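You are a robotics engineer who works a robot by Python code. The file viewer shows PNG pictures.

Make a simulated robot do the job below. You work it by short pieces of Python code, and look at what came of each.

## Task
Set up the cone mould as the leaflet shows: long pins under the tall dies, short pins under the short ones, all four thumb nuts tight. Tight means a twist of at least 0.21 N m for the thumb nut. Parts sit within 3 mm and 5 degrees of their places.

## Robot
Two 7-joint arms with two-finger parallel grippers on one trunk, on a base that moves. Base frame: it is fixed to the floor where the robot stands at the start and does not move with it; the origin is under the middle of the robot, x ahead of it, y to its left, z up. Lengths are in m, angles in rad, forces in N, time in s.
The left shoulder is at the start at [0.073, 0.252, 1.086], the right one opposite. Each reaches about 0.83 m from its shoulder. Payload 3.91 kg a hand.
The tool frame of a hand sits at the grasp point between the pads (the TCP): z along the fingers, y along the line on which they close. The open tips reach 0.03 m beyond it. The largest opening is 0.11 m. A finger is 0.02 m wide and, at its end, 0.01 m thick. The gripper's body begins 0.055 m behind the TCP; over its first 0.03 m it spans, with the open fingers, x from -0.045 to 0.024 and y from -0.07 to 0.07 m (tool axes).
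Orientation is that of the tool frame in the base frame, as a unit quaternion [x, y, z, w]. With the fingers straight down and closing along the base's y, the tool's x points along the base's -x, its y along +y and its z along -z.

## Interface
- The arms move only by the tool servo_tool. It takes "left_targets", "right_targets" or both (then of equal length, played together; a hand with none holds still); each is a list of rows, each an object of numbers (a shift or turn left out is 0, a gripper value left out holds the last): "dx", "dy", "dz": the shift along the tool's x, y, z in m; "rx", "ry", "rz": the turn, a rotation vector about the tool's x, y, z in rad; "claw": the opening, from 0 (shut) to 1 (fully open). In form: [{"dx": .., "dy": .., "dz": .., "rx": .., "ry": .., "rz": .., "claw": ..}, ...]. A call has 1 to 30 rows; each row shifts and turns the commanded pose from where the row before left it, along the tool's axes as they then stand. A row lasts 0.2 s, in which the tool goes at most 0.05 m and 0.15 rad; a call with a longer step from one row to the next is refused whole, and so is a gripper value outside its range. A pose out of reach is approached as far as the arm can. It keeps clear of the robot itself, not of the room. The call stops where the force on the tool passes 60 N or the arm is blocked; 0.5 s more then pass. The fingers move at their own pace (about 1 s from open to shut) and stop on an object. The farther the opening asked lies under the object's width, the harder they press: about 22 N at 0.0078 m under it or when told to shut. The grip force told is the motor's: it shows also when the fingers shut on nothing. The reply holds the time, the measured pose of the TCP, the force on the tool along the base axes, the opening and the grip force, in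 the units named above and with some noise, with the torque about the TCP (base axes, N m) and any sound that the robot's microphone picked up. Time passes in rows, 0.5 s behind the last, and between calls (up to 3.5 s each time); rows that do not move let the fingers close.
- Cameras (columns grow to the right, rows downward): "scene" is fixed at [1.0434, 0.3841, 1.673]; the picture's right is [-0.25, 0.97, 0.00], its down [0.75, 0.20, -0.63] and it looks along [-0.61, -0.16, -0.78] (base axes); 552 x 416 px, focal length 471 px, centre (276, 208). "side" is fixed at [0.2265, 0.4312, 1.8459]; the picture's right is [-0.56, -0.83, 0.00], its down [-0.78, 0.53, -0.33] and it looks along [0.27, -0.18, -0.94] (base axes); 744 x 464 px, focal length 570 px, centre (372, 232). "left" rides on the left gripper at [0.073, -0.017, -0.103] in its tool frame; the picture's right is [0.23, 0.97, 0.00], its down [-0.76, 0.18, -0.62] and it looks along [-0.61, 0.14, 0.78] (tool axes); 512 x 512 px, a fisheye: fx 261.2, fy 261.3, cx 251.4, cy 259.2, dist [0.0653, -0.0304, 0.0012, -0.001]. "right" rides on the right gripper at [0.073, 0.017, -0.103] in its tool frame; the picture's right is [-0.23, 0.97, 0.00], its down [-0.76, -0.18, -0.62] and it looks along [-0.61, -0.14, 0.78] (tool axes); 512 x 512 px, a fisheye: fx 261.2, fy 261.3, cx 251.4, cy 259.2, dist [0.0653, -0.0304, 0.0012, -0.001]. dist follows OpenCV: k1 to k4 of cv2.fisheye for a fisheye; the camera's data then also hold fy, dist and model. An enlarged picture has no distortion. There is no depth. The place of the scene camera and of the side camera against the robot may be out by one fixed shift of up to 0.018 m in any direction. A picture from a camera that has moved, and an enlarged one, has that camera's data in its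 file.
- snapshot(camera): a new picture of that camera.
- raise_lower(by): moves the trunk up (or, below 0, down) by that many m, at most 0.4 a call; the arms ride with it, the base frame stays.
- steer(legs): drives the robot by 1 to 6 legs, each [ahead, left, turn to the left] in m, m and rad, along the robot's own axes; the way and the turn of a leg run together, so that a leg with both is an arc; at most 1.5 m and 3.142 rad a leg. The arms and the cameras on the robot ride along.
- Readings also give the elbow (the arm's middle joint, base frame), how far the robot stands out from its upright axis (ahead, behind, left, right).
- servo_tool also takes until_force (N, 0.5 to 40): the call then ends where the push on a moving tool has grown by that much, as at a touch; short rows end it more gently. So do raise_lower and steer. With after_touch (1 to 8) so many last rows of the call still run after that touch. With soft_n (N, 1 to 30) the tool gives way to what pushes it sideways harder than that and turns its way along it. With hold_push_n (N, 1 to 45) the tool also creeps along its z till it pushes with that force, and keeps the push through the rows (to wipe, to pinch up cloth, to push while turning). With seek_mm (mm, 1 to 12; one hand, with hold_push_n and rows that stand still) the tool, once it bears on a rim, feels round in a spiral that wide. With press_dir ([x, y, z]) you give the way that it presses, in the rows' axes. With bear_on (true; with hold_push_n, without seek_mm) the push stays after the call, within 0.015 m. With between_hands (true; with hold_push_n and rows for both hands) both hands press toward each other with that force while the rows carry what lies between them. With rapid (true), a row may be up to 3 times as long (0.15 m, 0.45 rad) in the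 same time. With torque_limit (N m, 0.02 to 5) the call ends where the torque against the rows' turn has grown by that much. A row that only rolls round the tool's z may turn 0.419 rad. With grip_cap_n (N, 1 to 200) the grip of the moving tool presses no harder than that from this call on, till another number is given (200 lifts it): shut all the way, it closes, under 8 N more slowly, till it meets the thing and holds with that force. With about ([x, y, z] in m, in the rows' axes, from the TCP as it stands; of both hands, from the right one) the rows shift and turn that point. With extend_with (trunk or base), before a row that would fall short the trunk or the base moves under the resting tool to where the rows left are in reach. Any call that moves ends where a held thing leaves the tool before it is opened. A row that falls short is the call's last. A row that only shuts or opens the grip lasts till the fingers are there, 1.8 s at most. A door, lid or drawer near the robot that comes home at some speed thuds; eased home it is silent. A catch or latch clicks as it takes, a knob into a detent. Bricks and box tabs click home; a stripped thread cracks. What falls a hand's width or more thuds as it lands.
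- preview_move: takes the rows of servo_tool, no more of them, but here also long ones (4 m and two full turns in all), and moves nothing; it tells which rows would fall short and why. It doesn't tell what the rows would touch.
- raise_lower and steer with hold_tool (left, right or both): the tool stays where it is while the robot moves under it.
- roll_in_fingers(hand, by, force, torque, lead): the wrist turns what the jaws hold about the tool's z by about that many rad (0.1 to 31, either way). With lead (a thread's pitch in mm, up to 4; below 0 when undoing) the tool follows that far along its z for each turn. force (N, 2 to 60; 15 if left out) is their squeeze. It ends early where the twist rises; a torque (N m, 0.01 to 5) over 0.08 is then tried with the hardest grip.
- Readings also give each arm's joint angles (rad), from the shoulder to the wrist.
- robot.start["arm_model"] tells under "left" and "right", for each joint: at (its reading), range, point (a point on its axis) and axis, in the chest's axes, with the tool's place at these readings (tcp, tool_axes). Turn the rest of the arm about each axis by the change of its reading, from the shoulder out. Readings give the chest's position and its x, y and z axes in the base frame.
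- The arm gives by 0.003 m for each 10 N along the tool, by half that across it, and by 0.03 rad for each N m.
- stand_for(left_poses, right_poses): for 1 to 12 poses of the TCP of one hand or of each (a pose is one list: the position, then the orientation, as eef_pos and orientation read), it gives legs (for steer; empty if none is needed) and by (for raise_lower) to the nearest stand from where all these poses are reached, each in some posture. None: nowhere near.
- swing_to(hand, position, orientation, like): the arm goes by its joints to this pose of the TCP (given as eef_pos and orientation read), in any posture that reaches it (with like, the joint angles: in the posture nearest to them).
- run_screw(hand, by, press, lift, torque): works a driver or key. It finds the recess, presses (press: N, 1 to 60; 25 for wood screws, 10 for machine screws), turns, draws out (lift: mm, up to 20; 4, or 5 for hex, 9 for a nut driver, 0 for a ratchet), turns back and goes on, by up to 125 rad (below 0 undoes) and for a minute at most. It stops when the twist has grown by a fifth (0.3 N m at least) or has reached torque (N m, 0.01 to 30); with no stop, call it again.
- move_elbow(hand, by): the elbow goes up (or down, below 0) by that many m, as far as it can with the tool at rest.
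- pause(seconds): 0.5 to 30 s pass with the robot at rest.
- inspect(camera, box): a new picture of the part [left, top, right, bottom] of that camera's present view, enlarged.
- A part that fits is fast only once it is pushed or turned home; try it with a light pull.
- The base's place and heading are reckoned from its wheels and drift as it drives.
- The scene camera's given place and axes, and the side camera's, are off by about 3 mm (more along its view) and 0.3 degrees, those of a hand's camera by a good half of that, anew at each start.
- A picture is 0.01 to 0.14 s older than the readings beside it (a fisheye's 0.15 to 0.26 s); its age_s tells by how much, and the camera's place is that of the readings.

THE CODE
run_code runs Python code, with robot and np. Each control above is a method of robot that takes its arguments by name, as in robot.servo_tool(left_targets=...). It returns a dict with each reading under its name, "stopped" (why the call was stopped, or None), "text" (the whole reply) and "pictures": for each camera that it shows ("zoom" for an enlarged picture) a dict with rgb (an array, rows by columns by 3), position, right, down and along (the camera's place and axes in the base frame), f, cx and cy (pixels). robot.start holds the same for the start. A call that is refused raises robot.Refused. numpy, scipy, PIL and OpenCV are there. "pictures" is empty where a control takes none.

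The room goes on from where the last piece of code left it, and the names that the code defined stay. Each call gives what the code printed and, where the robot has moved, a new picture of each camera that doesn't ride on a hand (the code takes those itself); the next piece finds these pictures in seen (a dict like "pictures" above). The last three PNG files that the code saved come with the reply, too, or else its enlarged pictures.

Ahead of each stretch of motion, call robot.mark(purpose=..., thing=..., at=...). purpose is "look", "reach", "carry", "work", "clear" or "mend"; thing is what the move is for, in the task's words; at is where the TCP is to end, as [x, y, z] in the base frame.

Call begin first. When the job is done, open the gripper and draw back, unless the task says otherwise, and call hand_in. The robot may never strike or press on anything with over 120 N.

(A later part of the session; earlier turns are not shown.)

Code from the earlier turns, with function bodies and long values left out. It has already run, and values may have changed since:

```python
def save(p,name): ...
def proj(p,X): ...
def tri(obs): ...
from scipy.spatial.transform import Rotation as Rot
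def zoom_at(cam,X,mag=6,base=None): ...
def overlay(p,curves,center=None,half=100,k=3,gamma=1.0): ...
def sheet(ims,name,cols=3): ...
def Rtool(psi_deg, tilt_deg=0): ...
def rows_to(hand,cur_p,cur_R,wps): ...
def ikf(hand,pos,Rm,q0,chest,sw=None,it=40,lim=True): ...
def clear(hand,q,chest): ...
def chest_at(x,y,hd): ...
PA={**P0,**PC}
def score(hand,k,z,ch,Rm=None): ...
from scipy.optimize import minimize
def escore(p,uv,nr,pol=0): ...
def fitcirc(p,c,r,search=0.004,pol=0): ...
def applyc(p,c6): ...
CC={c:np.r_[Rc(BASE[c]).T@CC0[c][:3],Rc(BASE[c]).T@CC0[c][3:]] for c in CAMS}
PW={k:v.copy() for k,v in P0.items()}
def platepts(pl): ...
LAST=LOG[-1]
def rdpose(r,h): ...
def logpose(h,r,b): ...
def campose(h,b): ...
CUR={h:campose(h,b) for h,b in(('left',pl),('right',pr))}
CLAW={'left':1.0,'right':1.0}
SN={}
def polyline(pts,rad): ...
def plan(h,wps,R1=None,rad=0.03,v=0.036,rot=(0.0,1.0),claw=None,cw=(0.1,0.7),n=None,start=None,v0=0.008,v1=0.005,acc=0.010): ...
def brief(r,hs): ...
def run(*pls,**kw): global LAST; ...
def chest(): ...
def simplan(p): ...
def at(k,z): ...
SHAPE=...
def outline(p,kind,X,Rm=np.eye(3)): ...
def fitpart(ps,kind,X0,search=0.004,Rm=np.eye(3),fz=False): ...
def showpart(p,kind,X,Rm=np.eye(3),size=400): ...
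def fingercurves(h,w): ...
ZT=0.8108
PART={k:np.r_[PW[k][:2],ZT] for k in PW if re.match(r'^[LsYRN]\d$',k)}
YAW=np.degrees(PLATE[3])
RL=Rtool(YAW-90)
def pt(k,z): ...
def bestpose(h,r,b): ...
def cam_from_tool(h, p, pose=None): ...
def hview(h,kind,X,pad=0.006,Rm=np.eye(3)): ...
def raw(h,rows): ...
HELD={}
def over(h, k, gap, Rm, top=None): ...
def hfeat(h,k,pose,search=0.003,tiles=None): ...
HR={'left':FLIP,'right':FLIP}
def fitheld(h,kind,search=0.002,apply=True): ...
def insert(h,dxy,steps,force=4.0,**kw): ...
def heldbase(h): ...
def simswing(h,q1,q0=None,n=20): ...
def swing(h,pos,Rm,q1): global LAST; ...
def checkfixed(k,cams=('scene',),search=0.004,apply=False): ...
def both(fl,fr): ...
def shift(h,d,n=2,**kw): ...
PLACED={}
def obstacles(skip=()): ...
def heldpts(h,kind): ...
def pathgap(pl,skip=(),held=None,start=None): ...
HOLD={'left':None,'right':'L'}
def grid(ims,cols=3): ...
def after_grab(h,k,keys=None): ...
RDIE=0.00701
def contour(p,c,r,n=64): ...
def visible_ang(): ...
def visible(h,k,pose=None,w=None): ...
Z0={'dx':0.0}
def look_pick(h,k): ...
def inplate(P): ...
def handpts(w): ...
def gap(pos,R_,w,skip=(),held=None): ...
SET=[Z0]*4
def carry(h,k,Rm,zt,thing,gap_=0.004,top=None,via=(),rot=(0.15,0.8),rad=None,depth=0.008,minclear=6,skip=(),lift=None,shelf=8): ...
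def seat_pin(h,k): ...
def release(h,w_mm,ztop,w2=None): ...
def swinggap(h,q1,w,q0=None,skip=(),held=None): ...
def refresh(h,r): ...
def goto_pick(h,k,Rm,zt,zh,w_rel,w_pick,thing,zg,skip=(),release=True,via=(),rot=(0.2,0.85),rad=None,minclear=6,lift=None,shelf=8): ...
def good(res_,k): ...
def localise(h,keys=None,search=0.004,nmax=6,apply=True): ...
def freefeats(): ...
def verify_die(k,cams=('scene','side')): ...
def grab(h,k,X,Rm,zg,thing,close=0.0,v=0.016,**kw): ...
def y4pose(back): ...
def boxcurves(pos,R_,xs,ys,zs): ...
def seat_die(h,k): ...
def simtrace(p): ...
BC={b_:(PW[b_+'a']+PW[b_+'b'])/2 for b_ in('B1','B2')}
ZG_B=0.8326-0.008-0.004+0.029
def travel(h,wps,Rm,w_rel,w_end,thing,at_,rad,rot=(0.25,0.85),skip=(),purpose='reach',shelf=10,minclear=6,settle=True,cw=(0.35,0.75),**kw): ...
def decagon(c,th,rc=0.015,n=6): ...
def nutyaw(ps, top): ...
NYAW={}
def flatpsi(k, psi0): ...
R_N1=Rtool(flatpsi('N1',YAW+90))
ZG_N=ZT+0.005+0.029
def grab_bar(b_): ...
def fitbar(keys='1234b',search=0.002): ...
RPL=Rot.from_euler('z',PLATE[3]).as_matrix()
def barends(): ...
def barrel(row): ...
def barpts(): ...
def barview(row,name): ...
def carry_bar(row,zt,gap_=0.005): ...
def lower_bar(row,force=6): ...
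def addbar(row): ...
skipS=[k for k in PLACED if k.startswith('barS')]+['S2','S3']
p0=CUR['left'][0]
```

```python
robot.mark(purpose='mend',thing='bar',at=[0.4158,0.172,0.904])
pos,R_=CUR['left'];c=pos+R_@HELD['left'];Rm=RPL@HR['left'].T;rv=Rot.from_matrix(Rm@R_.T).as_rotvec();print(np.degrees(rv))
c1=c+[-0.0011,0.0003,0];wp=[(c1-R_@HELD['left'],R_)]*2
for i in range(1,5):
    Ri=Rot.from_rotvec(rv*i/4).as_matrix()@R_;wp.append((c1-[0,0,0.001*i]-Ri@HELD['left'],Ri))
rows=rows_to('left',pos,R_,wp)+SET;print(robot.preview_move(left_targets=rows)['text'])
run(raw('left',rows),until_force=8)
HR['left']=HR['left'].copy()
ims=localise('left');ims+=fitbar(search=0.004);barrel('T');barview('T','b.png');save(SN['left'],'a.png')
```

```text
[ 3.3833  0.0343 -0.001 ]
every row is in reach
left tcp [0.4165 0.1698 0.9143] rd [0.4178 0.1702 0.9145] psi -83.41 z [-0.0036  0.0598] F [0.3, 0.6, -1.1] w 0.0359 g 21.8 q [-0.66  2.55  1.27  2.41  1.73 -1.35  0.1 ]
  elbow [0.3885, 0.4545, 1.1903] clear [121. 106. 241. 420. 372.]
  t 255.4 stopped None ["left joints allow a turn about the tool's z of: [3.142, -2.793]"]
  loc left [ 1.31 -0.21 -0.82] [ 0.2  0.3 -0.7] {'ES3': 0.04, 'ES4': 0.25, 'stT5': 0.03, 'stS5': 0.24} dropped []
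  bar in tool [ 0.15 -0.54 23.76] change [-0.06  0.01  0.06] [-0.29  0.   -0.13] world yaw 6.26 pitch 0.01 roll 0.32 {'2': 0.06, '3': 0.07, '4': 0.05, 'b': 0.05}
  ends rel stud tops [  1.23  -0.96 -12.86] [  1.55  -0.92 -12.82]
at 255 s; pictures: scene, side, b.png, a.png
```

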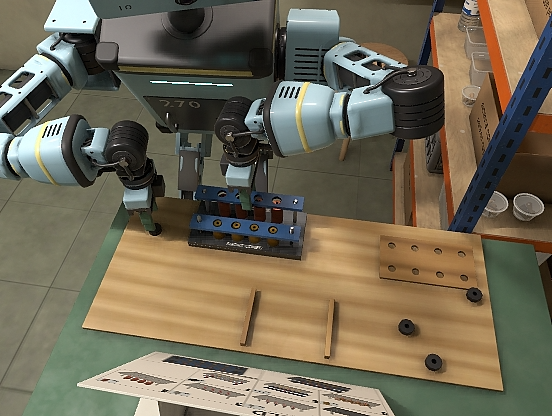

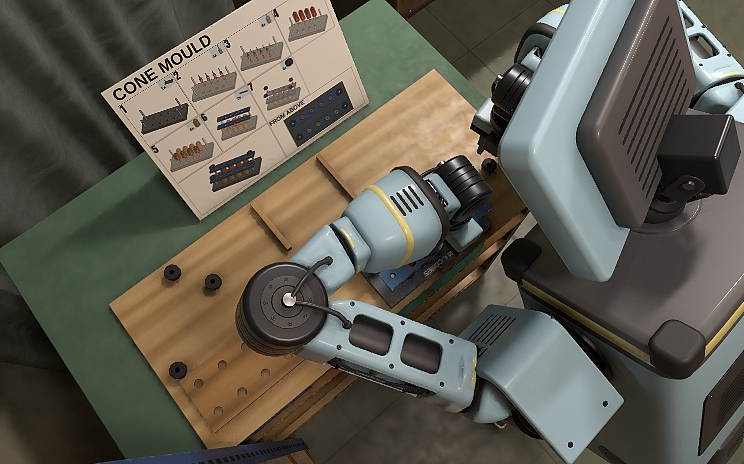

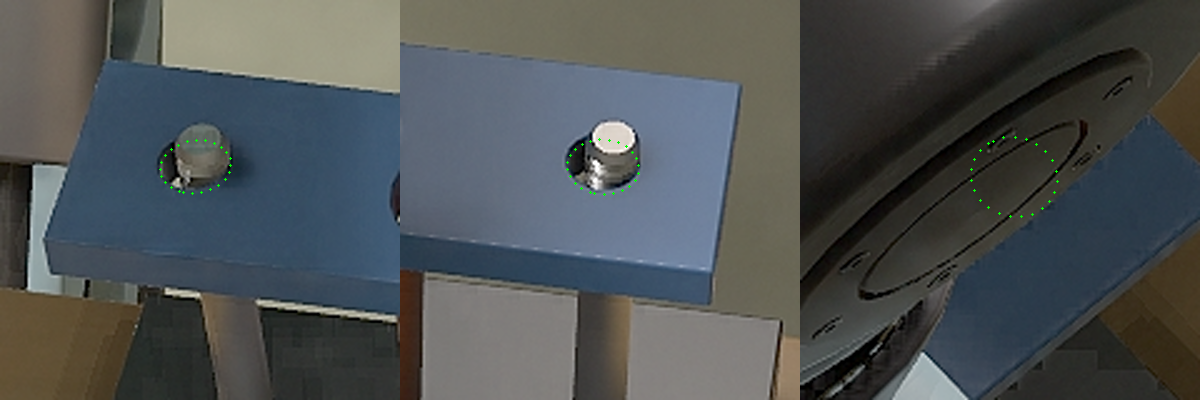

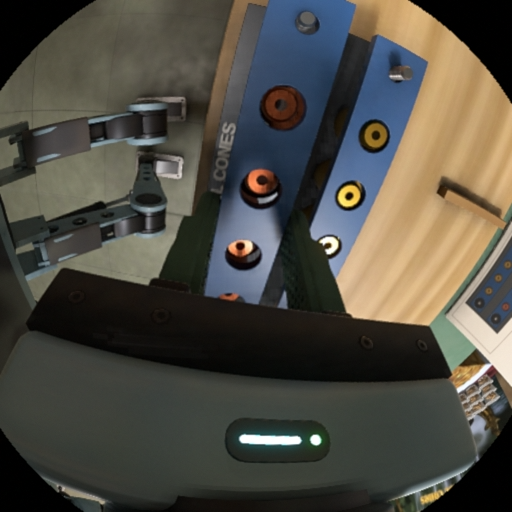

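```python
robot.mark(purpose='carry',thing='bar',at=[0.4158,0.171,0.904])
insert('left',np.array([-0.0008,0.0007]),[0.0,0.0005]+[0.0015]*9,force=7)
ims=localise('left');ims+=fitbar(search=0.003);barrel('T');barview('T','b.png');save(SN['left'],'a.png')
```

```text
left tcp [0.4152 0.1704 0.9046] rd [0.4164 0.1702 0.9048] psi -83.49 z [-0.0046  0.0593] F [-0.1, 0.1, 0.2] w 0.0359 g 22.1 q [-0.67  2.56  1.25  2.42  1.7  -1.33  0.12]
  elbow [0.3889, 0.4554, 1.1813] clear [122. 107. 241. 418. 370.]
  t 258.2 stopped stopped in row 11 (left hand): the force on the tool changed by as much as was asked; the commanded pose now lies on the row's line, as far along as the tool got ["left joints allow a turn about the tool's z of: [3.142, -2.793]", "stopped in row 11 (left hand): the force on the tool changed by as much as was asked; the commanded pose now lies on the row's line, as far along as the tool got"]
  loc left [ 0.95  0.35 -0.59] [0.2 0.4 0. ] {'ET3': 0.07, 'ET2': 0.1, 'ES3': 0.11, 'ES4': 0.24, 'stS5': 0.25} dropped []
  bar in tool [ 0.14 -0.55 23.76] change [-0.01 -0.01  0.01] [-0.02 -0.    0.07] world yaw 6.31 pitch -0.04 roll 0.25 {'2': 0.03, '3': 0.03, '4': 0.09, 'b': 0.06}
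  ends rel stud tops [ -0.39   0.19 -22.31] [ -0.22   0.21 -22.44]
at 258 s; pictures: scene, side, b.png, a.png
```

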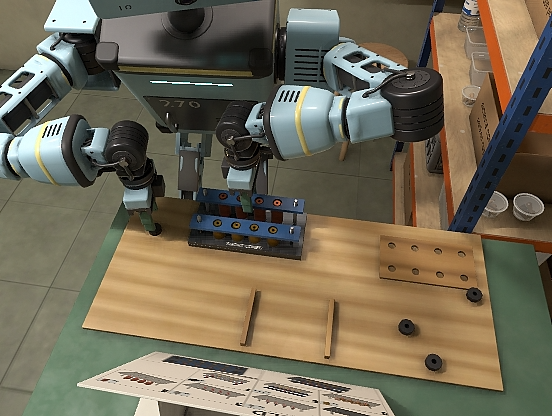

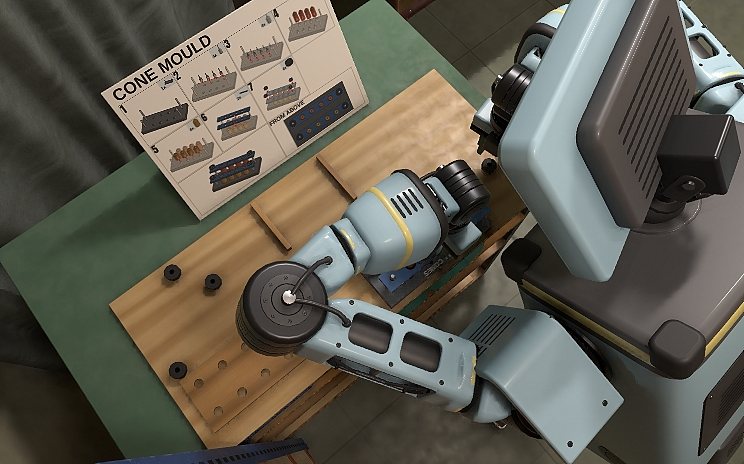

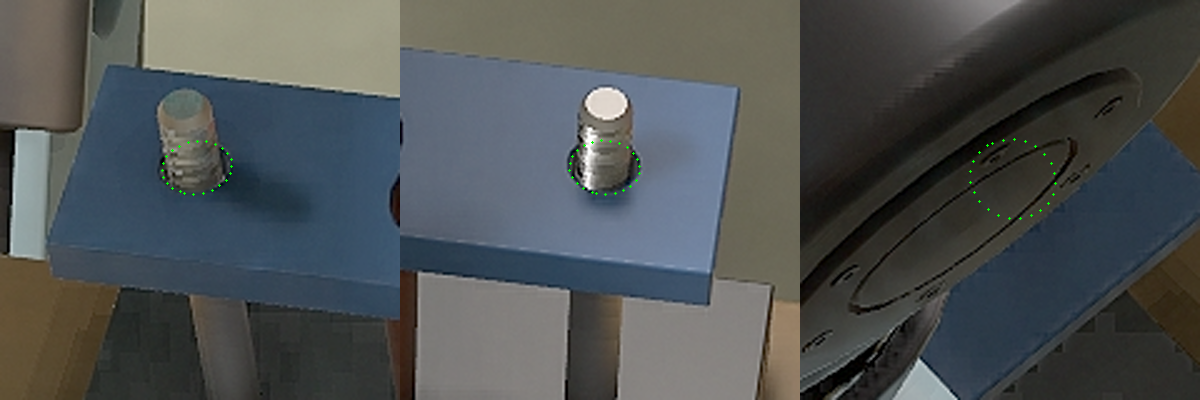

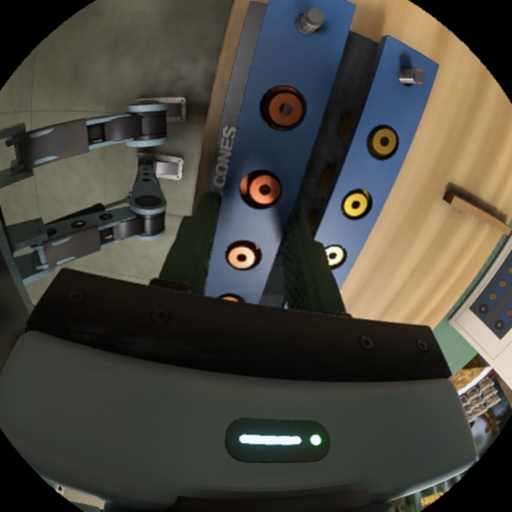

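```python
addbar('T');HOLD['left']=None
PA.update({k:PW[k] for k in('N1','N2','N3','N4','stT0','stS0','stT5','stS5')})
print(LAST['robot x, y, heading'],chest(),chest_at(0.1207,-0.0197,11.17))
out=[]
for x in (0.06,0.08,0.10,0.12):
  for y in (-0.13,-0.10,-0.07,-0.04):
    for hd in (-4,1,6,11):
        ch=chest_at(x,y,hd);d={k:score('left',k,z,ch)[0] for k,z in [('stS0',.92),('N2',.845)]}
        if min(d.values())<5: continue
        d.update({k:score('left',k,z,ch)[0] for k,z in [('stS5',.905),('stT5',.925),('N3',.845),('N4',.845)]})
        d.update({'r'+k:score('right',k,z,ch)[0] for k,z in [('stT0',.94),('stS0',.91)]});out.append(((x,y,hd),d))
out.sort(key=lambda a:-min(a[1][k] for k in('stS0','N2','stS5')))
for o in out[:14]: print(o)
```

```text
[0.1207, -0.0197, 0.195] ([0.1781, -0.0068, 1.0964], [[0.8436, 0.1642, -0.5113], [-0.1911, 0.9816, 0.0], [0.5019, 0.0977, 0.8594]]) (array([ 0.1758, -0.0086,  1.0966]), array([[ 0.8432,  0.1665, -0.5112],
       [-0.1937,  0.9811,  0.    ],
       [ 0.5015,  0.099 ,  0.8595]]))
((0.1, -0.13, 1), {'stS0': 69, 'N2': 54, 'stS5': 82, 'stT5': 24, 'N3': 138, 'N4': -999, 'rstT0': 14, 'rstS0': 12})
((0.12, -0.13, 6), {'stS0': 65, 'N2': 51, 'stS5': 81, 'stT5': 24, 'N3': 123, 'N4': -999, 'rstT0': 39, 'rstS0': 44})
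((0.08, -0.07, -4), {'stS0': 71, 'N2': 44, 'stS5': 57, 'stT5': -2, 'N3': 111, 'N4': 14, 'rstT0': 43, 'rstS0': 37})
((0.1, -0.1, -4), {'stS0': 50, 'N2': 43, 'stS5': 50, 'stT5': -7, 'N3': 112, 'N4': -58, 'rstT0': 14, 'rstS0': 9})
((0.06, -0.1, 1), {'stS0': 56, 'N2': 42, 'stS5': 100, 'stT5': 47, 'N3': 110, 'N4': -999, 'rstT0': 46, 'rstS0': 39})
((0.1, -0.07, 1), {'stS0': 42, 'N2': 42, 'stS5': 57, 'stT5': -3, 'N3': 89, 'N4': 35, 'rstT0': 68, 'rstS0': 69})
((0.08, -0.1, 1), {'stS0': 62, 'N2': 41, 'stS5': 88, 'stT5': 28, 'N3': 119, 'N4': -999, 'rstT0': 44, 'rstS0': 41})
((0.1, -0.1, 1), {'stS0': 67, 'N2': 40, 'stS5': 68, 'stT5': 9, 'N3': 111, 'N4': -999, 'rstT0': 41, 'rstS0': 41})
((0.08, -0.07, 1), {'stS0': 38, 'N2': 40, 'stS5': 76, 'stT5': 16, 'N3': 90, 'N4': -999, 'rstT0': 71, 'rstS0': 70})
((0.12, -0.1, 6), {'stS0': 40, 'N2': 38, 'stS5': 68, 'stT5': 9, 'N3': 107, 'N4': -999, 'rstT0': 64, 'rstS0': 72})
((0.1, -0.13, -4), {'stS0': 45, 'N2': 37, 'stS5': 65, 'stT5': 10, 'N3': 140, 'N4': -999, 'rstT0': -15, 'rstS0': -23})
((0.12, -0.07, 1), {'stS0': 44, 'N2': 43, 'stS5': 36, 'stT5': -22, 'N3': 94, 'N4': 99, 'rstT0': 64, 'rstS0': 68})
((0.1, -0.1, 6), {'stS0': 35, 'N2': 38, 'stS5': 88, 'stT5': 28, 'N3': 100, 'N4': -999, 'rstT0': 69, 'rstS0': 74})
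((0.06, -0.07, 1), {'stS0': 33, 'N2': 38, 'stS5': 80, 'stT5': 36, 'N3': 99, 'N4': -999, 'rstT0': 74, 'rstS0': 69})
at 258 s; pictures: none, as the robot has not moved
```

```python
for k in('N1','N2','N3','N4'): PART[k]=np.r_[PW[k][:2],ZT]
SHAPE['N']=dict(c=[(.0044,.016,'all')],w=[],h=.016,r=.015)
R_N4=Rtool(flatpsi('N4',YAW-90));print(flatpsi('N4',YAW-90))
skipT=[k for k in PLACED if k.startswith('barT')]+['T2','T3']
p0=CUR['left'][0];wps=[np.r_[p0[:2],0.942],np.r_[0.53,0.30,0.942],pt('N4',0.93),pt('N4',0.882)]
c0=CLAW['left'];CLAW['left']=46/110;pl=plan('left',wps,R_N4,rad=[0.010,0.06,0.03],rot=(0.2,0.85));CLAW['left']=c0
print(simtrace(pl),pathgap(pl,skipT))
if travel('left',wps,R_N4,46,43,'thumb nut',pt('N4',ZG_N),[0.010,0.06,0.03],rot=(0.2,0.85),skip=skipT,shelf=20):
    save(SN['left'],'a.png')
```

```text
-97.0
('106/2.55 102/2.54 85/2.49 65/2.42 50/2.36 39/2.32 30/2.28 23/2.24 16/2.21 11/2.18 9/2.17 9/2.17 11/2.19 17/2.21 25/2.26 37/2.31 48/2.35 50/2.36 50/2.36 50/2.36', array([-0.92,  2.36,  1.23,  0.8 ,  1.81, -1.44, -1.9 ])) (10.3, 'barS18')
rows 25 gap (10.3, 'barS18') every row is in reach [ 24.   9.  81. 262. 246.]
NOT RUN
at 258 s; pictures: scene, side
```

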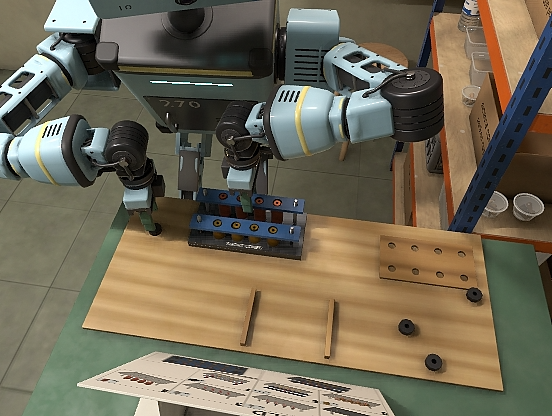

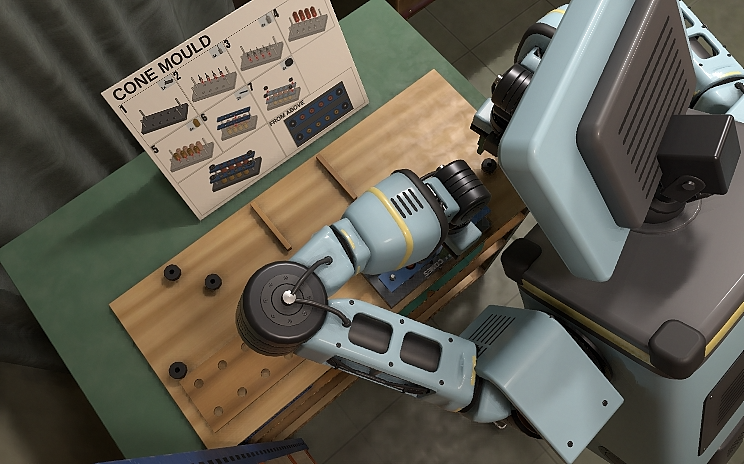

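```python
opts={}
for nm,via in {'a':[np.r_[0.60,0.30,0.942]],'b':[np.r_[0.645,0.36,0.942]],'c':[np.r_[0.66,0.40,0.935]]}.items():
    wps=[np.r_[p0[:2],0.942]]+via+[pt('N4',0.915),pt('N4',0.882)]
    c0=CLAW['left'];CLAW['left']=46/110;pl=plan('left',wps,R_N4,rad=[0.010,0.08,0.025],rot=(0.2,0.85));CLAW['left']=c0
    print(nm,simtrace(pl),pathgap(pl,skipT),robot.preview_move(left_targets=pl['rows'])['text']);opts[nm]=(simplan(pl)[1].min(),wps)
nm=next((k for k in 'abc' if opts[k][0]>=22),None);print(nm)
if nm and travel('left',opts[nm][1],R_N4,46,43,'thumb nut',pt('N4',ZG_N),[0.010,0.08,0.025],rot=(0.2,0.85),skip=skipT,shelf=20):
    save(SN['left'],'a.png')
```

```text
a ('106/2.55 102/2.54 89/2.50 76/2.45 67/2.42 63/2.41 61/2.40 58/2.39 53/2.37 45/2.34 36/2.31 30/2.28 27/2.27 27/2.26 30/2.28 36/2.30 44/2.34 49/2.35 50/2.36 50/2.36', array([-0.93,  2.36,  1.24,  0.8 ,  1.8 , -1.44, -1.9 ])) (10.4, 'barS18') every row is in reach
b ('106/2.55 103/2.54 89/2.50 74/2.45 62/2.41 55/2.38 52/2.37 51/2.37 54/2.38 56/2.38 56/2.38 52/2.37 46/2.35 40/2.32 37/2.31 38/2.31 41/2.33 47/2.35 49/2.36 50/2.36 50/2.36', array([-0.93,  2.36,  1.25,  0.8 ,  1.8 , -1.45, -1.9 ])) (10.3, 'barS18') every row is in reach
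c ('106/2.55 103/2.54 88/2.50 71/2.44 58/2.39 49/2.36 44/2.34 42/2.33 43/2.33 47/2.35 51/2.36 53/2.37 52/2.37 48/2.35 43/2.33 42/2.33 44/2.34 47/2.35 49/2.36 50/2.36 50/2.36', array([-0.93,  2.36,  1.24,  0.8 ,  1.8 , -1.44, -1.9 ])) (10.3, 'barS18') every row is in reach
a
rows 25 gap (10.4, 'barS18') every row is in reach [ 42.  27.  98. 274. 262.]
left tcp [0.6491 0.595  0.8822] rd [0.651  0.594  0.8822] psi -96.76 z [ 0.0024 -0.004 ] F [-0.1, 0.7, 0.7] w 0.0456 g 0.1 q [-0.91  2.36  1.2   0.79  1.84 -1.43 -1.9 ]
  elbow [0.3587, 0.5064, 1.1054] clear [ 66.  51. 105. 274. 266.]
  t 263.5 stopped None ["left joints allow a turn about the tool's z of: [1.047, -4.887]"]
at 264 s; pictures: scene, side, a.png
```

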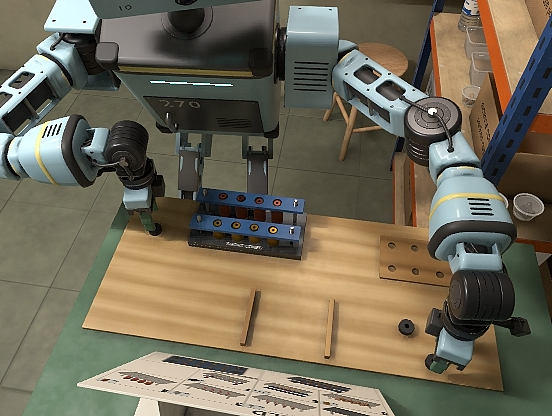

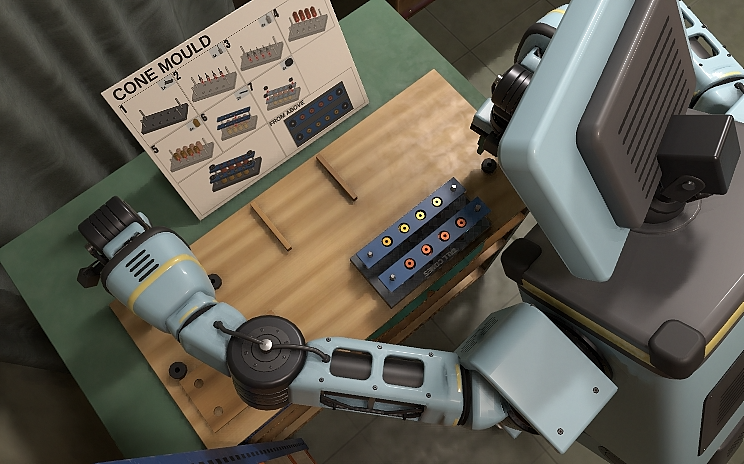

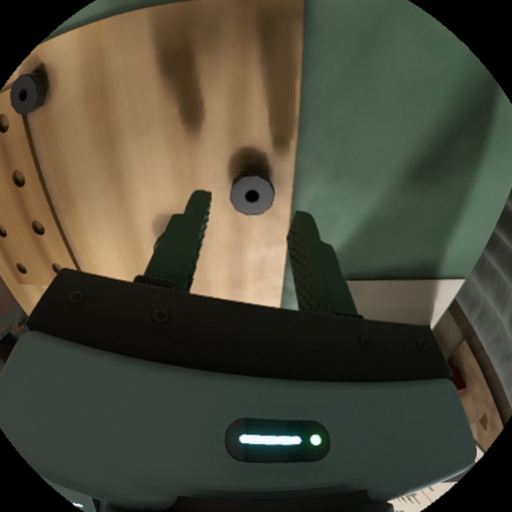

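```python
def survey(show=True):
    ims=[];zs={c:[applyc(zoom_at(c,PW[k]+[0,0,.05]),CC[c]) for k in('T1','T4','S1','S4')] for c in('scene','side')}
    for k in['T1','T2','T3','T4','S1','S2','S3','S4']:
        X0=PW['E'+k];obs=[]
        for c in zs:
            z=min(zs[c],key=lambda z:np.abs(proj(z,X0)[0]-[z['rgb'].shape[1]/2,z['rgb'].shape[0]/2]).max());uv,rr,_,_=fitcirc(z,X0,RDIE,0.002);obs.append((z,*uv))
        X,e=tri(obs);print(k,'top',np.round((X-PW[k])*1000,2),e);PW['E'+k]=np.r_[X[:2],X0[2]]
    return zs
zs=survey()
def fitnut(h,top,yaw0,search=0.003,Rm=np.eye(3),p=None):
    p=p or hview(h,'N',top-Rm@[0,0,0.016],pad=0.008,Rm=Rm)
    def pts(x):
        P,T=decagon(np.zeros(3),np.radians(x[2]),0.0149,8);t=np.linspace(0,2*np.pi,60,endpoint=False)
        P=np.r_[P,0.0044*np.c_[np.cos(t),np.sin(t),0*t]];T=np.r_[T,np.c_[-np.sin(t),np.cos(t),0*t]]
        P=(P+[x[0]/1000,x[1]/1000,0])@Rm.T+top;uv=proj(p,P);tg=proj(p,P+1e-4*T@Rm.T)-uv;nr=np.c_[tg[:,1],-tg[:,0]];return uv,nr/np.linalg.norm(nr,axis=1)[:,None],P
    best_=(-1,);g=np.arange(-search,search+1e-6,0.00025)*1000;G=np.stack(np.meshgrid(g,g),-1).reshape(-1,2)
    for yw in yaw0+np.arange(-18,18,3.):
        uv,nr,P=pts([0,0,yw]);Jx=(pts([1,0,yw])[0]-uv);Jy=(pts([0,1,yw])[0]-uv);s=escore(p,uv[None]+G[:,0,None,None]*Jx[None]+G[:,1,None,None]*Jy[None],nr[None])
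        if s.max()>best_[0]: best_=(s.max(),np.r_[G[s.argmax()],yw],np.median(s))
    o=minimize(lambda x:-escore(p,*pts(x)[:2]),best_[1],method='Nelder-Mead',options=dict(initial_simplex=best_[1]+np.r_[np.zeros((1,3)),np.diag([.2,.2,1.5])],xatol=.01,fatol=1e-5))
    X=top+Rm@[o.x[0]/1000,o.x[1]/1000,0];im=overlay(p,[np.repeat(pts(o.x)[2],2,0)],k=400/512,gamma=0.5)
    return X,o.x[2],-o.fun/best_[2],im
ims=[];TG={}
for h,k in(('left','N4'),('right','N1')):
    refresh(h,LAST);X,yw,q_,im=fitnut(h,PW[k],NYAW[k]);ims.append(im);print(h,k,np.round((X-PW[k])*1000,2),round(yw,1),round(q_,2));TG[h]=(X,yw,q_)
sheet(ims,'a.png',2)
if all(v[2]>1.5 for v in TG.values()):
    pls=[]
    for h,k,Rm in(('left','N4',R_N4),('right','N1',R_N1)):
        e=np.r_[TG[h][0][:2],ZG_N+0.0005];pl=plan(h,[np.r_[e[:2],CUR[h][0][2]-0.012],e],Rm,rad=0.006,v=0.014,acc=0.005,v1=0.003,n=6);pl['rows']+=SET;pls.append(pl)
    robot.mark(purpose='reach',thing='thumb nuts',at=list(pt('N4',ZG_N)));run(*pls);ims=[]
    for h,k in(('left','N4'),('right','N1')):
        X,yw,q_,im=fitnut(h,PW[k],NYAW[k]);ims.append(im);TG[h]=(X,yw,q_);print(h,'nut top in tool',np.round(CUR[h][1].T@(X-CUR[h][0])*1000,2),round(yw,1),round(q_,2))
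    sheet(ims,'b.png',2)
```

```text
T1 top [-1.06 -0.55 59.96] [np.float64(0.1), np.float64(0.1)]
T2 top [-0.71 -1.46 59.97] [np.float64(0.1), np.float64(0.1)]
T3 top [ 1.46  0.9  60.03] [np.float64(0.1), np.float64(0.1)]
T4 top [ 0.74  0.02 60.07] [np.float64(0.1), np.float64(0.1)]
S1 top [ 0.86  0.19 41.98] [np.float64(0.1), np.float64(0.1)]
S2 top [-0.02  1.27 41.96] [np.float64(0.1), np.float64(0.1)]
S3 top [-0.15 -0.59 41.98] [np.float64(0.1), np.float64(0.1)]
S4 top [ 1.12  0.68 41.98] [np.float64(0.1), np.float64(0.1)]
left N4 [-0.6  -0.38  0.  ] 31.2 3.5
right N1 [-0.52 -0.53  0.  ] 18.4 2.67
left tcp [0.6479 0.593  0.8452] rd [0.6494 0.5931 0.8459] psi -96.96 z [0.0017 0.0018] F [0.2, 1.2, -0.6] w 0.0456 g 0.0 q [-0.97  2.37  1.19  0.79  1.84 -1.36 -1.9 ]
  elbow [0.3626, 0.5026, 1.0901] clear [ 67.  52. 107. 274. 266.]
right tcp [ 0.5017 -0.0269  0.8448] rd [ 0.5038 -0.0279  0.8442] psi 108.93 z [-0.0019  0.0006] F [-1.5, 0.0, 0.4] w 0.0434 g 0.1 q [ 1.89  0.52 -1.52  2.19  1.38 -1.63 -0.04]
  t 265.6 stopped None ["left joints allow a turn about the tool's z of: [1.047, -4.887]", "right joints allow a turn about the tool's z of: [3.142, -2.967]"]
left nut top in tool [ 1.4   0.39 18.41] 31.0 3.91
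right nut top in tool [ 0.22 -0.04 17.98] 18.7 2.82
at 266 s; pictures: scene, side, a.png, b.png
```

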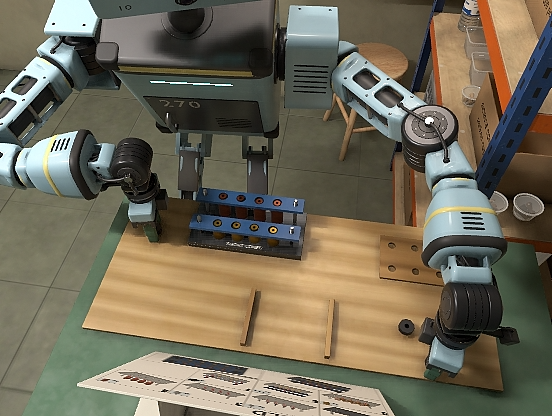

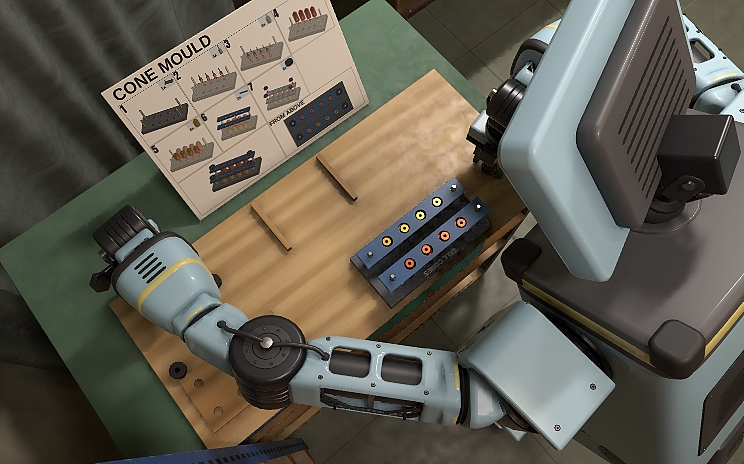

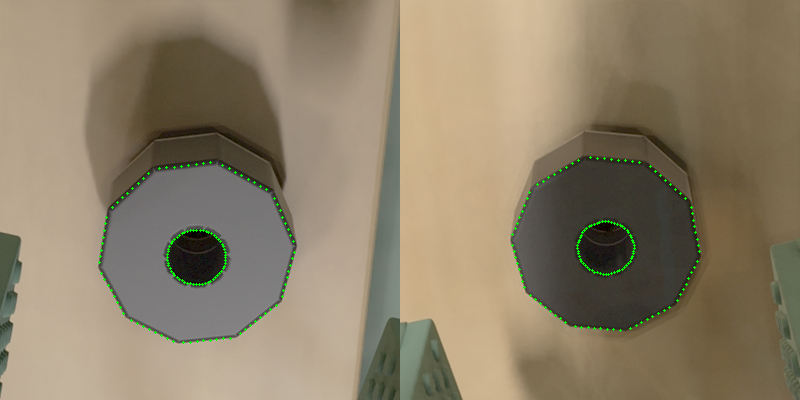

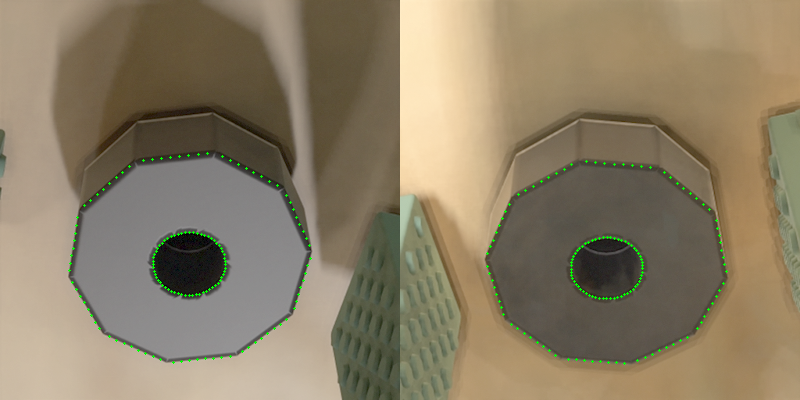

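```python
from PIL import Image
pl_=robot.snapshot(camera='left')['pictures']['left'];pr_=robot.snapshot(camera='right')['pictures']['right']
Image.fromarray(np.hstack([pl_['rgb'],pr_['rgb']])).resize((1536,768)).save('hands.png')
ps=robot.snapshot(camera='side')['pictures']['side'];Image.fromarray(ps['rgb']).resize((1488,928)).save('side.png')
ps=robot.snapshot(camera='scene')['pictures']['scene'];Image.fromarray(ps['rgb']).resize((1104,832)).save('scene.png')
```

```text
at 266 s; pictures: hands.png, side.png, scene.png
```

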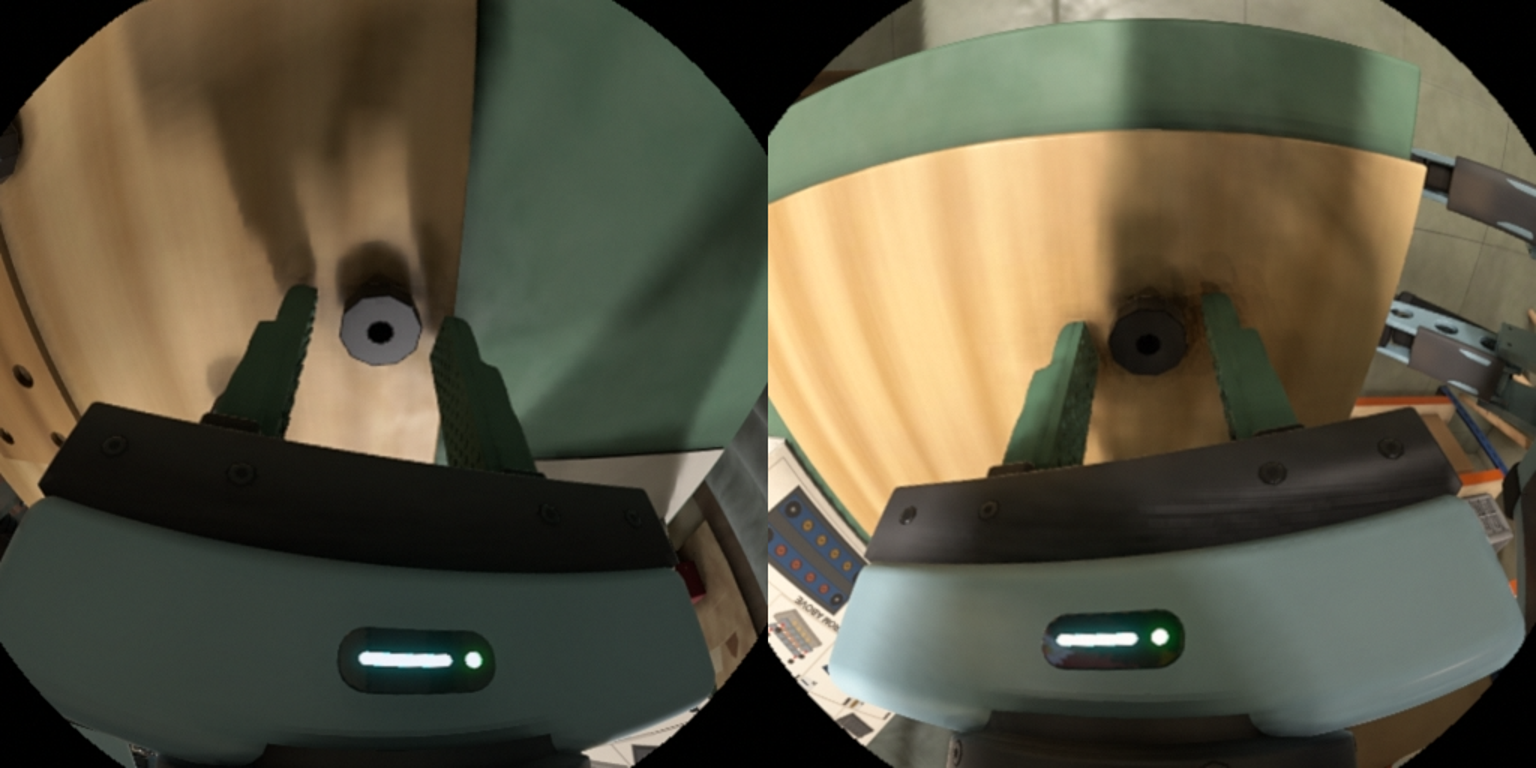

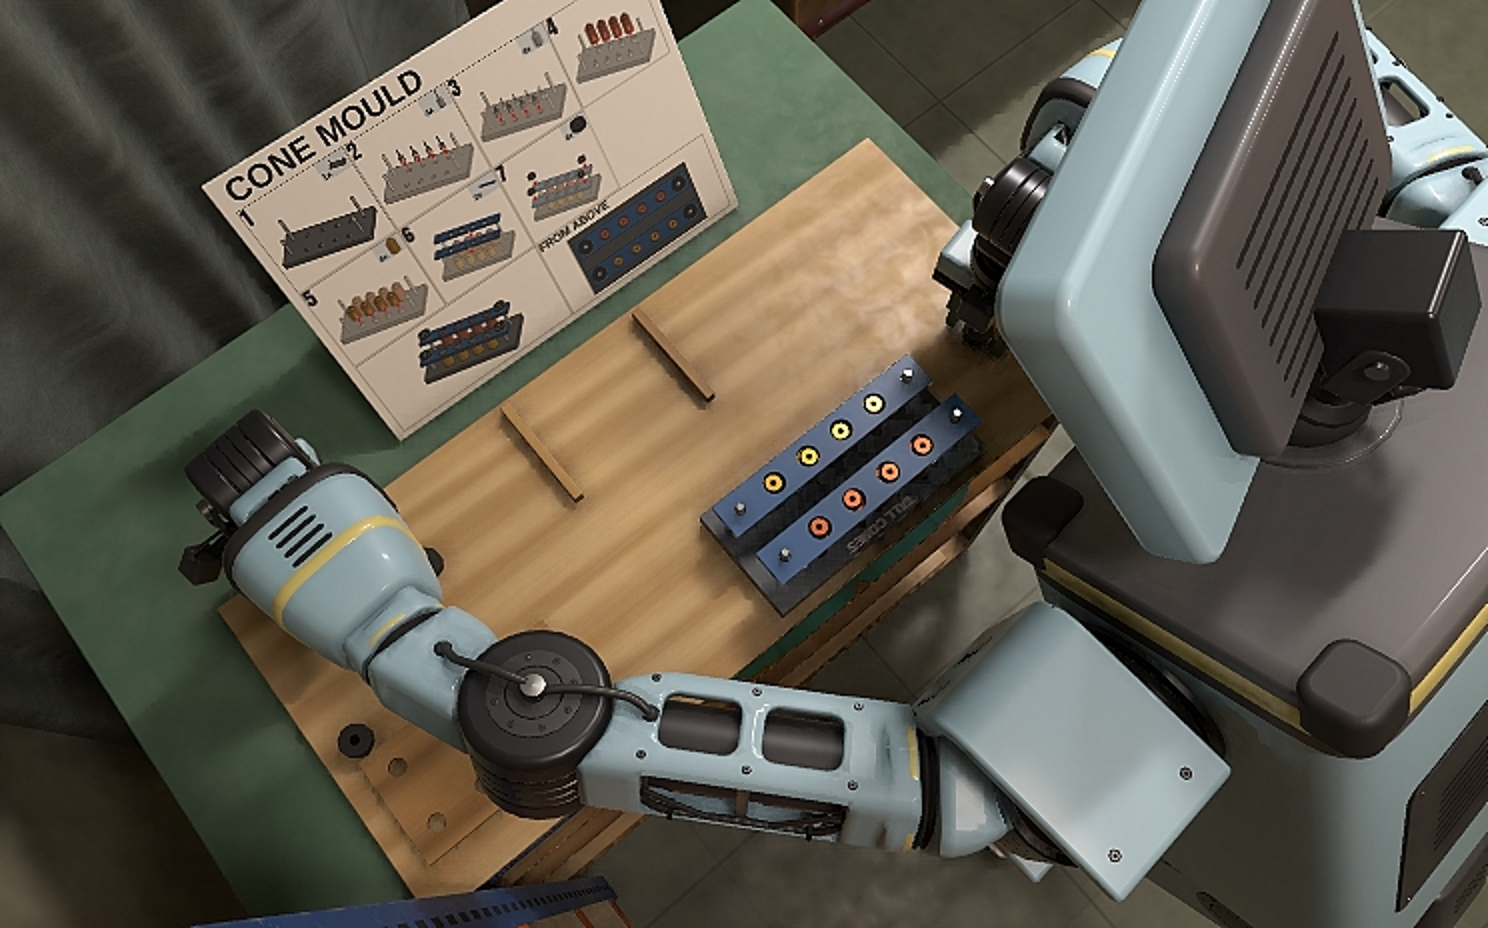

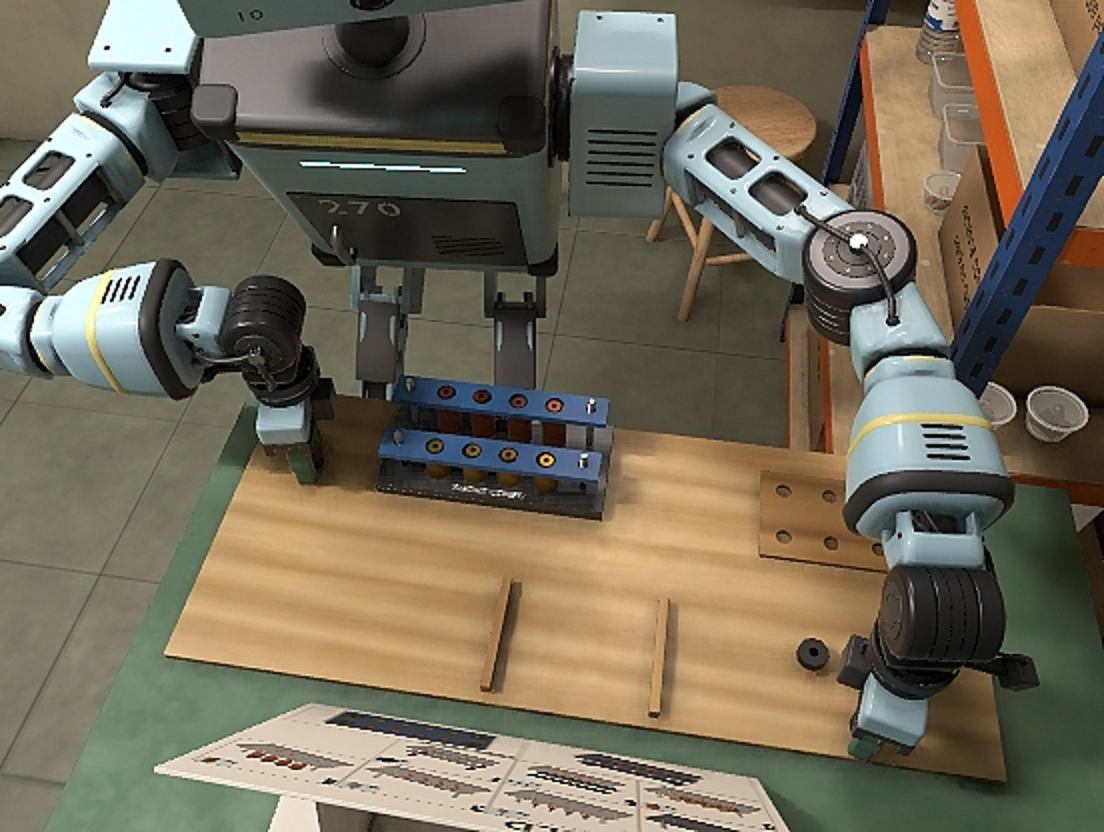

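```python
robot.mark(purpose='reach',thing='thumb nuts',at=[0.6485,0.5944,0.845])
r=run(raw('left',[dict(dx=0.0014,dy=0.0003),dict(dx=0.0),{'claw':0.0},Z0,Z0]),raw('right',[dict(dx=0.0002),dict(dx=0.0),{'claw':0.0},Z0,Z0]))
ims=[]
for h in('left','right'):
    ims+=localise(h) if False else []
    X,yw,ql,im=fitnut(h,TG[h][0],TG[h][1],0.003);ims.append(im)
    print(h,X,yw,ql,'in tool',np.round(1000*CUR[h][1].T@(X-CUR[h][0]),2))
sheet(ims,'n.png',2)
```

```text
left tcp [0.6487 0.5938 0.8456] rd [0.6507 0.5933 0.8451] psi -97.00 z [0.0019 0.001 ] F [0.3, -0.6, 0.2] w 0.029 g 22.2 q [-0.97  2.37  1.19  0.78  1.84 -1.36 -1.91]
  elbow [0.3597, 0.4991, 1.0877] clear [ 68.  53. 108. 274. 266.]
right tcp [ 0.5015 -0.0272  0.8452] rd [ 0.5031 -0.0284  0.8444] psi 108.96 z [-0.0031 -0.0006] F [0.5, 0.3, 1.2] w 0.029 g 22.0 q [ 1.89  0.52 -1.52  2.19  1.39 -1.63 -0.04]
  t 266.9 stopped None ["left joints allow a turn about the tool's z of: [1.047, -4.887]", "right joints allow a turn about the tool's z of: [3.142, -2.967]"]
left [0.648  0.5929 0.8268] 31.408283902676896 3.4721924997606535 in tool [-0.99 -0.56 18.73]
right [ 0.5017 -0.0277  0.8268] 19.125560154867788 2.6323156260414113 in tool [ 0.49 -0.05 18.39]
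at 267 s; pictures: scene, side, n.png
```

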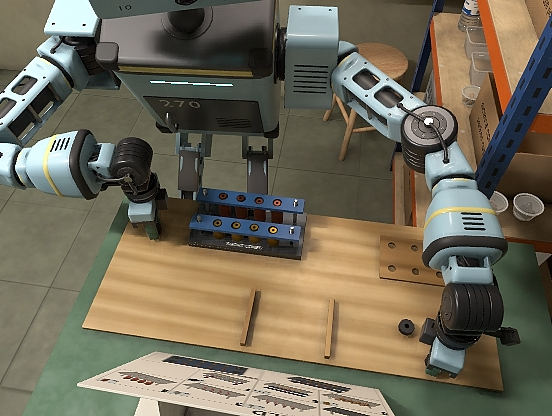

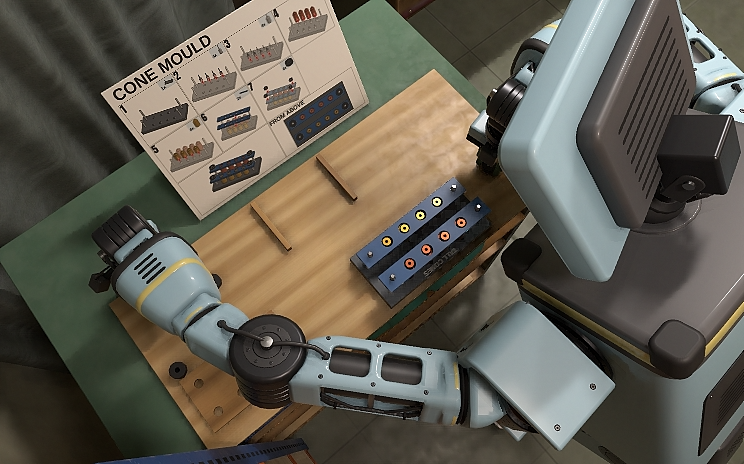

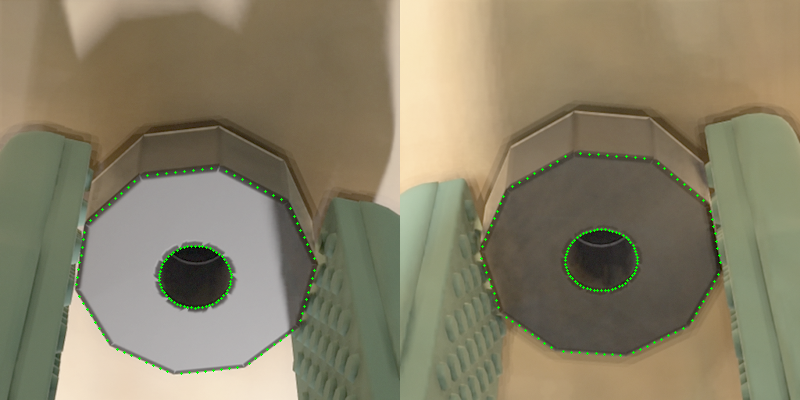

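```python
def fitnut3(h,top,yaw0,Rm=np.eye(3),n=2):
    # repeated fit, with free size, so the size tells the depth
    out=[]
    for i in range(n):
        p=hview(h,'N',top-Rm@[0,0,0.016],pad=0.008,Rm=Rm)
        def pts(x,which='all'):
            P,T=decagon(np.zeros(3),np.radians(x[2]),x[3]/1000,8);t=np.linspace(0,2*np.pi,60,endpoint=False)
            P=np.r_[P,x[4]/1000*np.c_[np.cos(t),np.sin(t),0*t]];T=np.r_[T,np.c_[-np.sin(t),np.cos(t),0*t]]
            P=(P+[x[0]/1000,x[1]/1000,0])@Rm.T+top;uv=proj(p,P);tg=proj(p,P+1e-4*T@Rm.T)-uv;nr=np.c_[tg[:,1],-tg[:,0]];return uv,nr/np.linalg.norm(nr,axis=1)[:,None],P
        X,yw,ql,im=fitnut(h,top,yaw0,0.002,Rm,p=p);d=1000*Rm.T@(X-top);x0=np.r_[d[:2],yw,14.9,4.4]
        o=minimize(lambda x:-escore(p,*pts(x)[:2]),x0,method='Nelder-Mead',options=dict(initial_simplex=x0+np.r_[np.zeros((1,5)),np.diag([.15,.15,1,.15,.15])],xatol=.005,fatol=1e-6))
        X=top+Rm@[o.x[0]/1000,o.x[1]/1000,0];out.append(np.r_[1000*CUR[h][1].T@(X-CUR[h][0]),o.x[2:]])
    return np.array(out),overlay(p,[np.repeat(pts(o.x)[2],2,0)],k=800/512,gamma=0.5)
ims=[]
for h,top,y0 in(('left',np.array([0.648,0.5929,0.8268]),31.4),('right',np.array([0.5017,-0.0277,0.8268]),19.1)):
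    o,im=fitnut3(h,top,y0);print(h,np.round(o,2));ims.append(im)
sheet(ims,'n.png',2)
for h,k,psis in(('left','stT5',[40,20,0,-45,-90,-135,-160,-180]),('right','stT0',[230,200,150,90,45,20,0,-30])):
    q=np.array(LAST[h+'_joint angles']);p0=CUR[h][0];ps0=-97 if h=='left' else 109
    e=PW[k]+[0,0,0.036]
    for s in np.linspace(0,1,15): q,er=ikf(h,p0+s*(e-p0),Rtool(ps0+s*(psis[0]-ps0)),q,chest())
    for ps in psis:
        for it in range(3): q,er=ikf(h,e,Rtool(ps),q,chest())
        print(h,ps,np.round(q,2),np.round(er,4) if np.ndim(er)==0 else er,clear(h,q,chest()) if h=='left' else '')
```

```text
left [[-1.01 -0.52 18.76 31.53 15.03  4.39]
 [-1.01 -0.51 18.76 31.55 15.03  4.38]]
right [[ 0.51 -0.07 18.41 18.79 14.95  4.34]
 [ 0.51 -0.08 18.41 18.63 14.96  4.35]]
left 40 [-0.48  2.12  1.15  2.49  1.79 -1.39  1.89] 0.0 [ 14.  -1. 120. 307. 284.]
left 20 [-0.5   2.11  1.17  2.49  1.78 -1.4   1.54] 0.0 [ 14.  -1. 120. 307. 295.]
left 0 [-0.52  2.11  1.19  2.49  1.78 -1.41  1.2 ] 0.0 [ 13.  -2. 120. 307. 292.]
left -45 [-0.55  2.1   1.23  2.49  1.77 -1.43  0.42] 0.0 [ 12.  -3. 119. 307. 261.]
left -90 [-0.59  2.1   1.26  2.49  1.77 -1.45 -0.37] 0.0 [ 11.  -4. 118. 307. 260.]
left -135 [-0.62  2.09  1.3   2.49  1.76 -1.47 -1.15] 0.0 [ 10.  -5. 117. 307. 288.]
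left -160 [-0.64  2.09  1.32  2.49  1.76 -1.48 -1.58] 0.0 [ 10.  -5. 117. 307. 295.]
left -180 [-0.66  2.09  1.34  2.49  1.76 -1.49 -1.93] 0.0 [  9.  -6. 117. 307. 289.]
right 230 [ 2.09  0.11 -1.42  2.09  1.63 -1.71 -1.85] 0.0 
right 200 [ 2.1   0.12 -1.43  2.09  1.64 -1.7  -1.33] 0.0001 
right 150 [ 2.12  0.12 -1.45  2.09  1.65 -1.67 -0.45] 0.0 
right 90 [ 2.15  0.12 -1.47  2.09  1.66 -1.64  0.59] 0.0 
right 45 [ 2.18  0.13 -1.49  2.09  1.68 -1.62  1.37] 0.0 
right 20 [ 2.19  0.13 -1.5   2.09  1.69 -1.6   1.81] 0.0 
right 0 [ 2.21  0.13 -1.51  2.09  1.69 -1.58  2.16] 0.0 
right -30 [ 2.23  0.13 -1.53  2.09  1.7  -1.56  2.68] 0.0001
at 267 s; pictures: n.png
```

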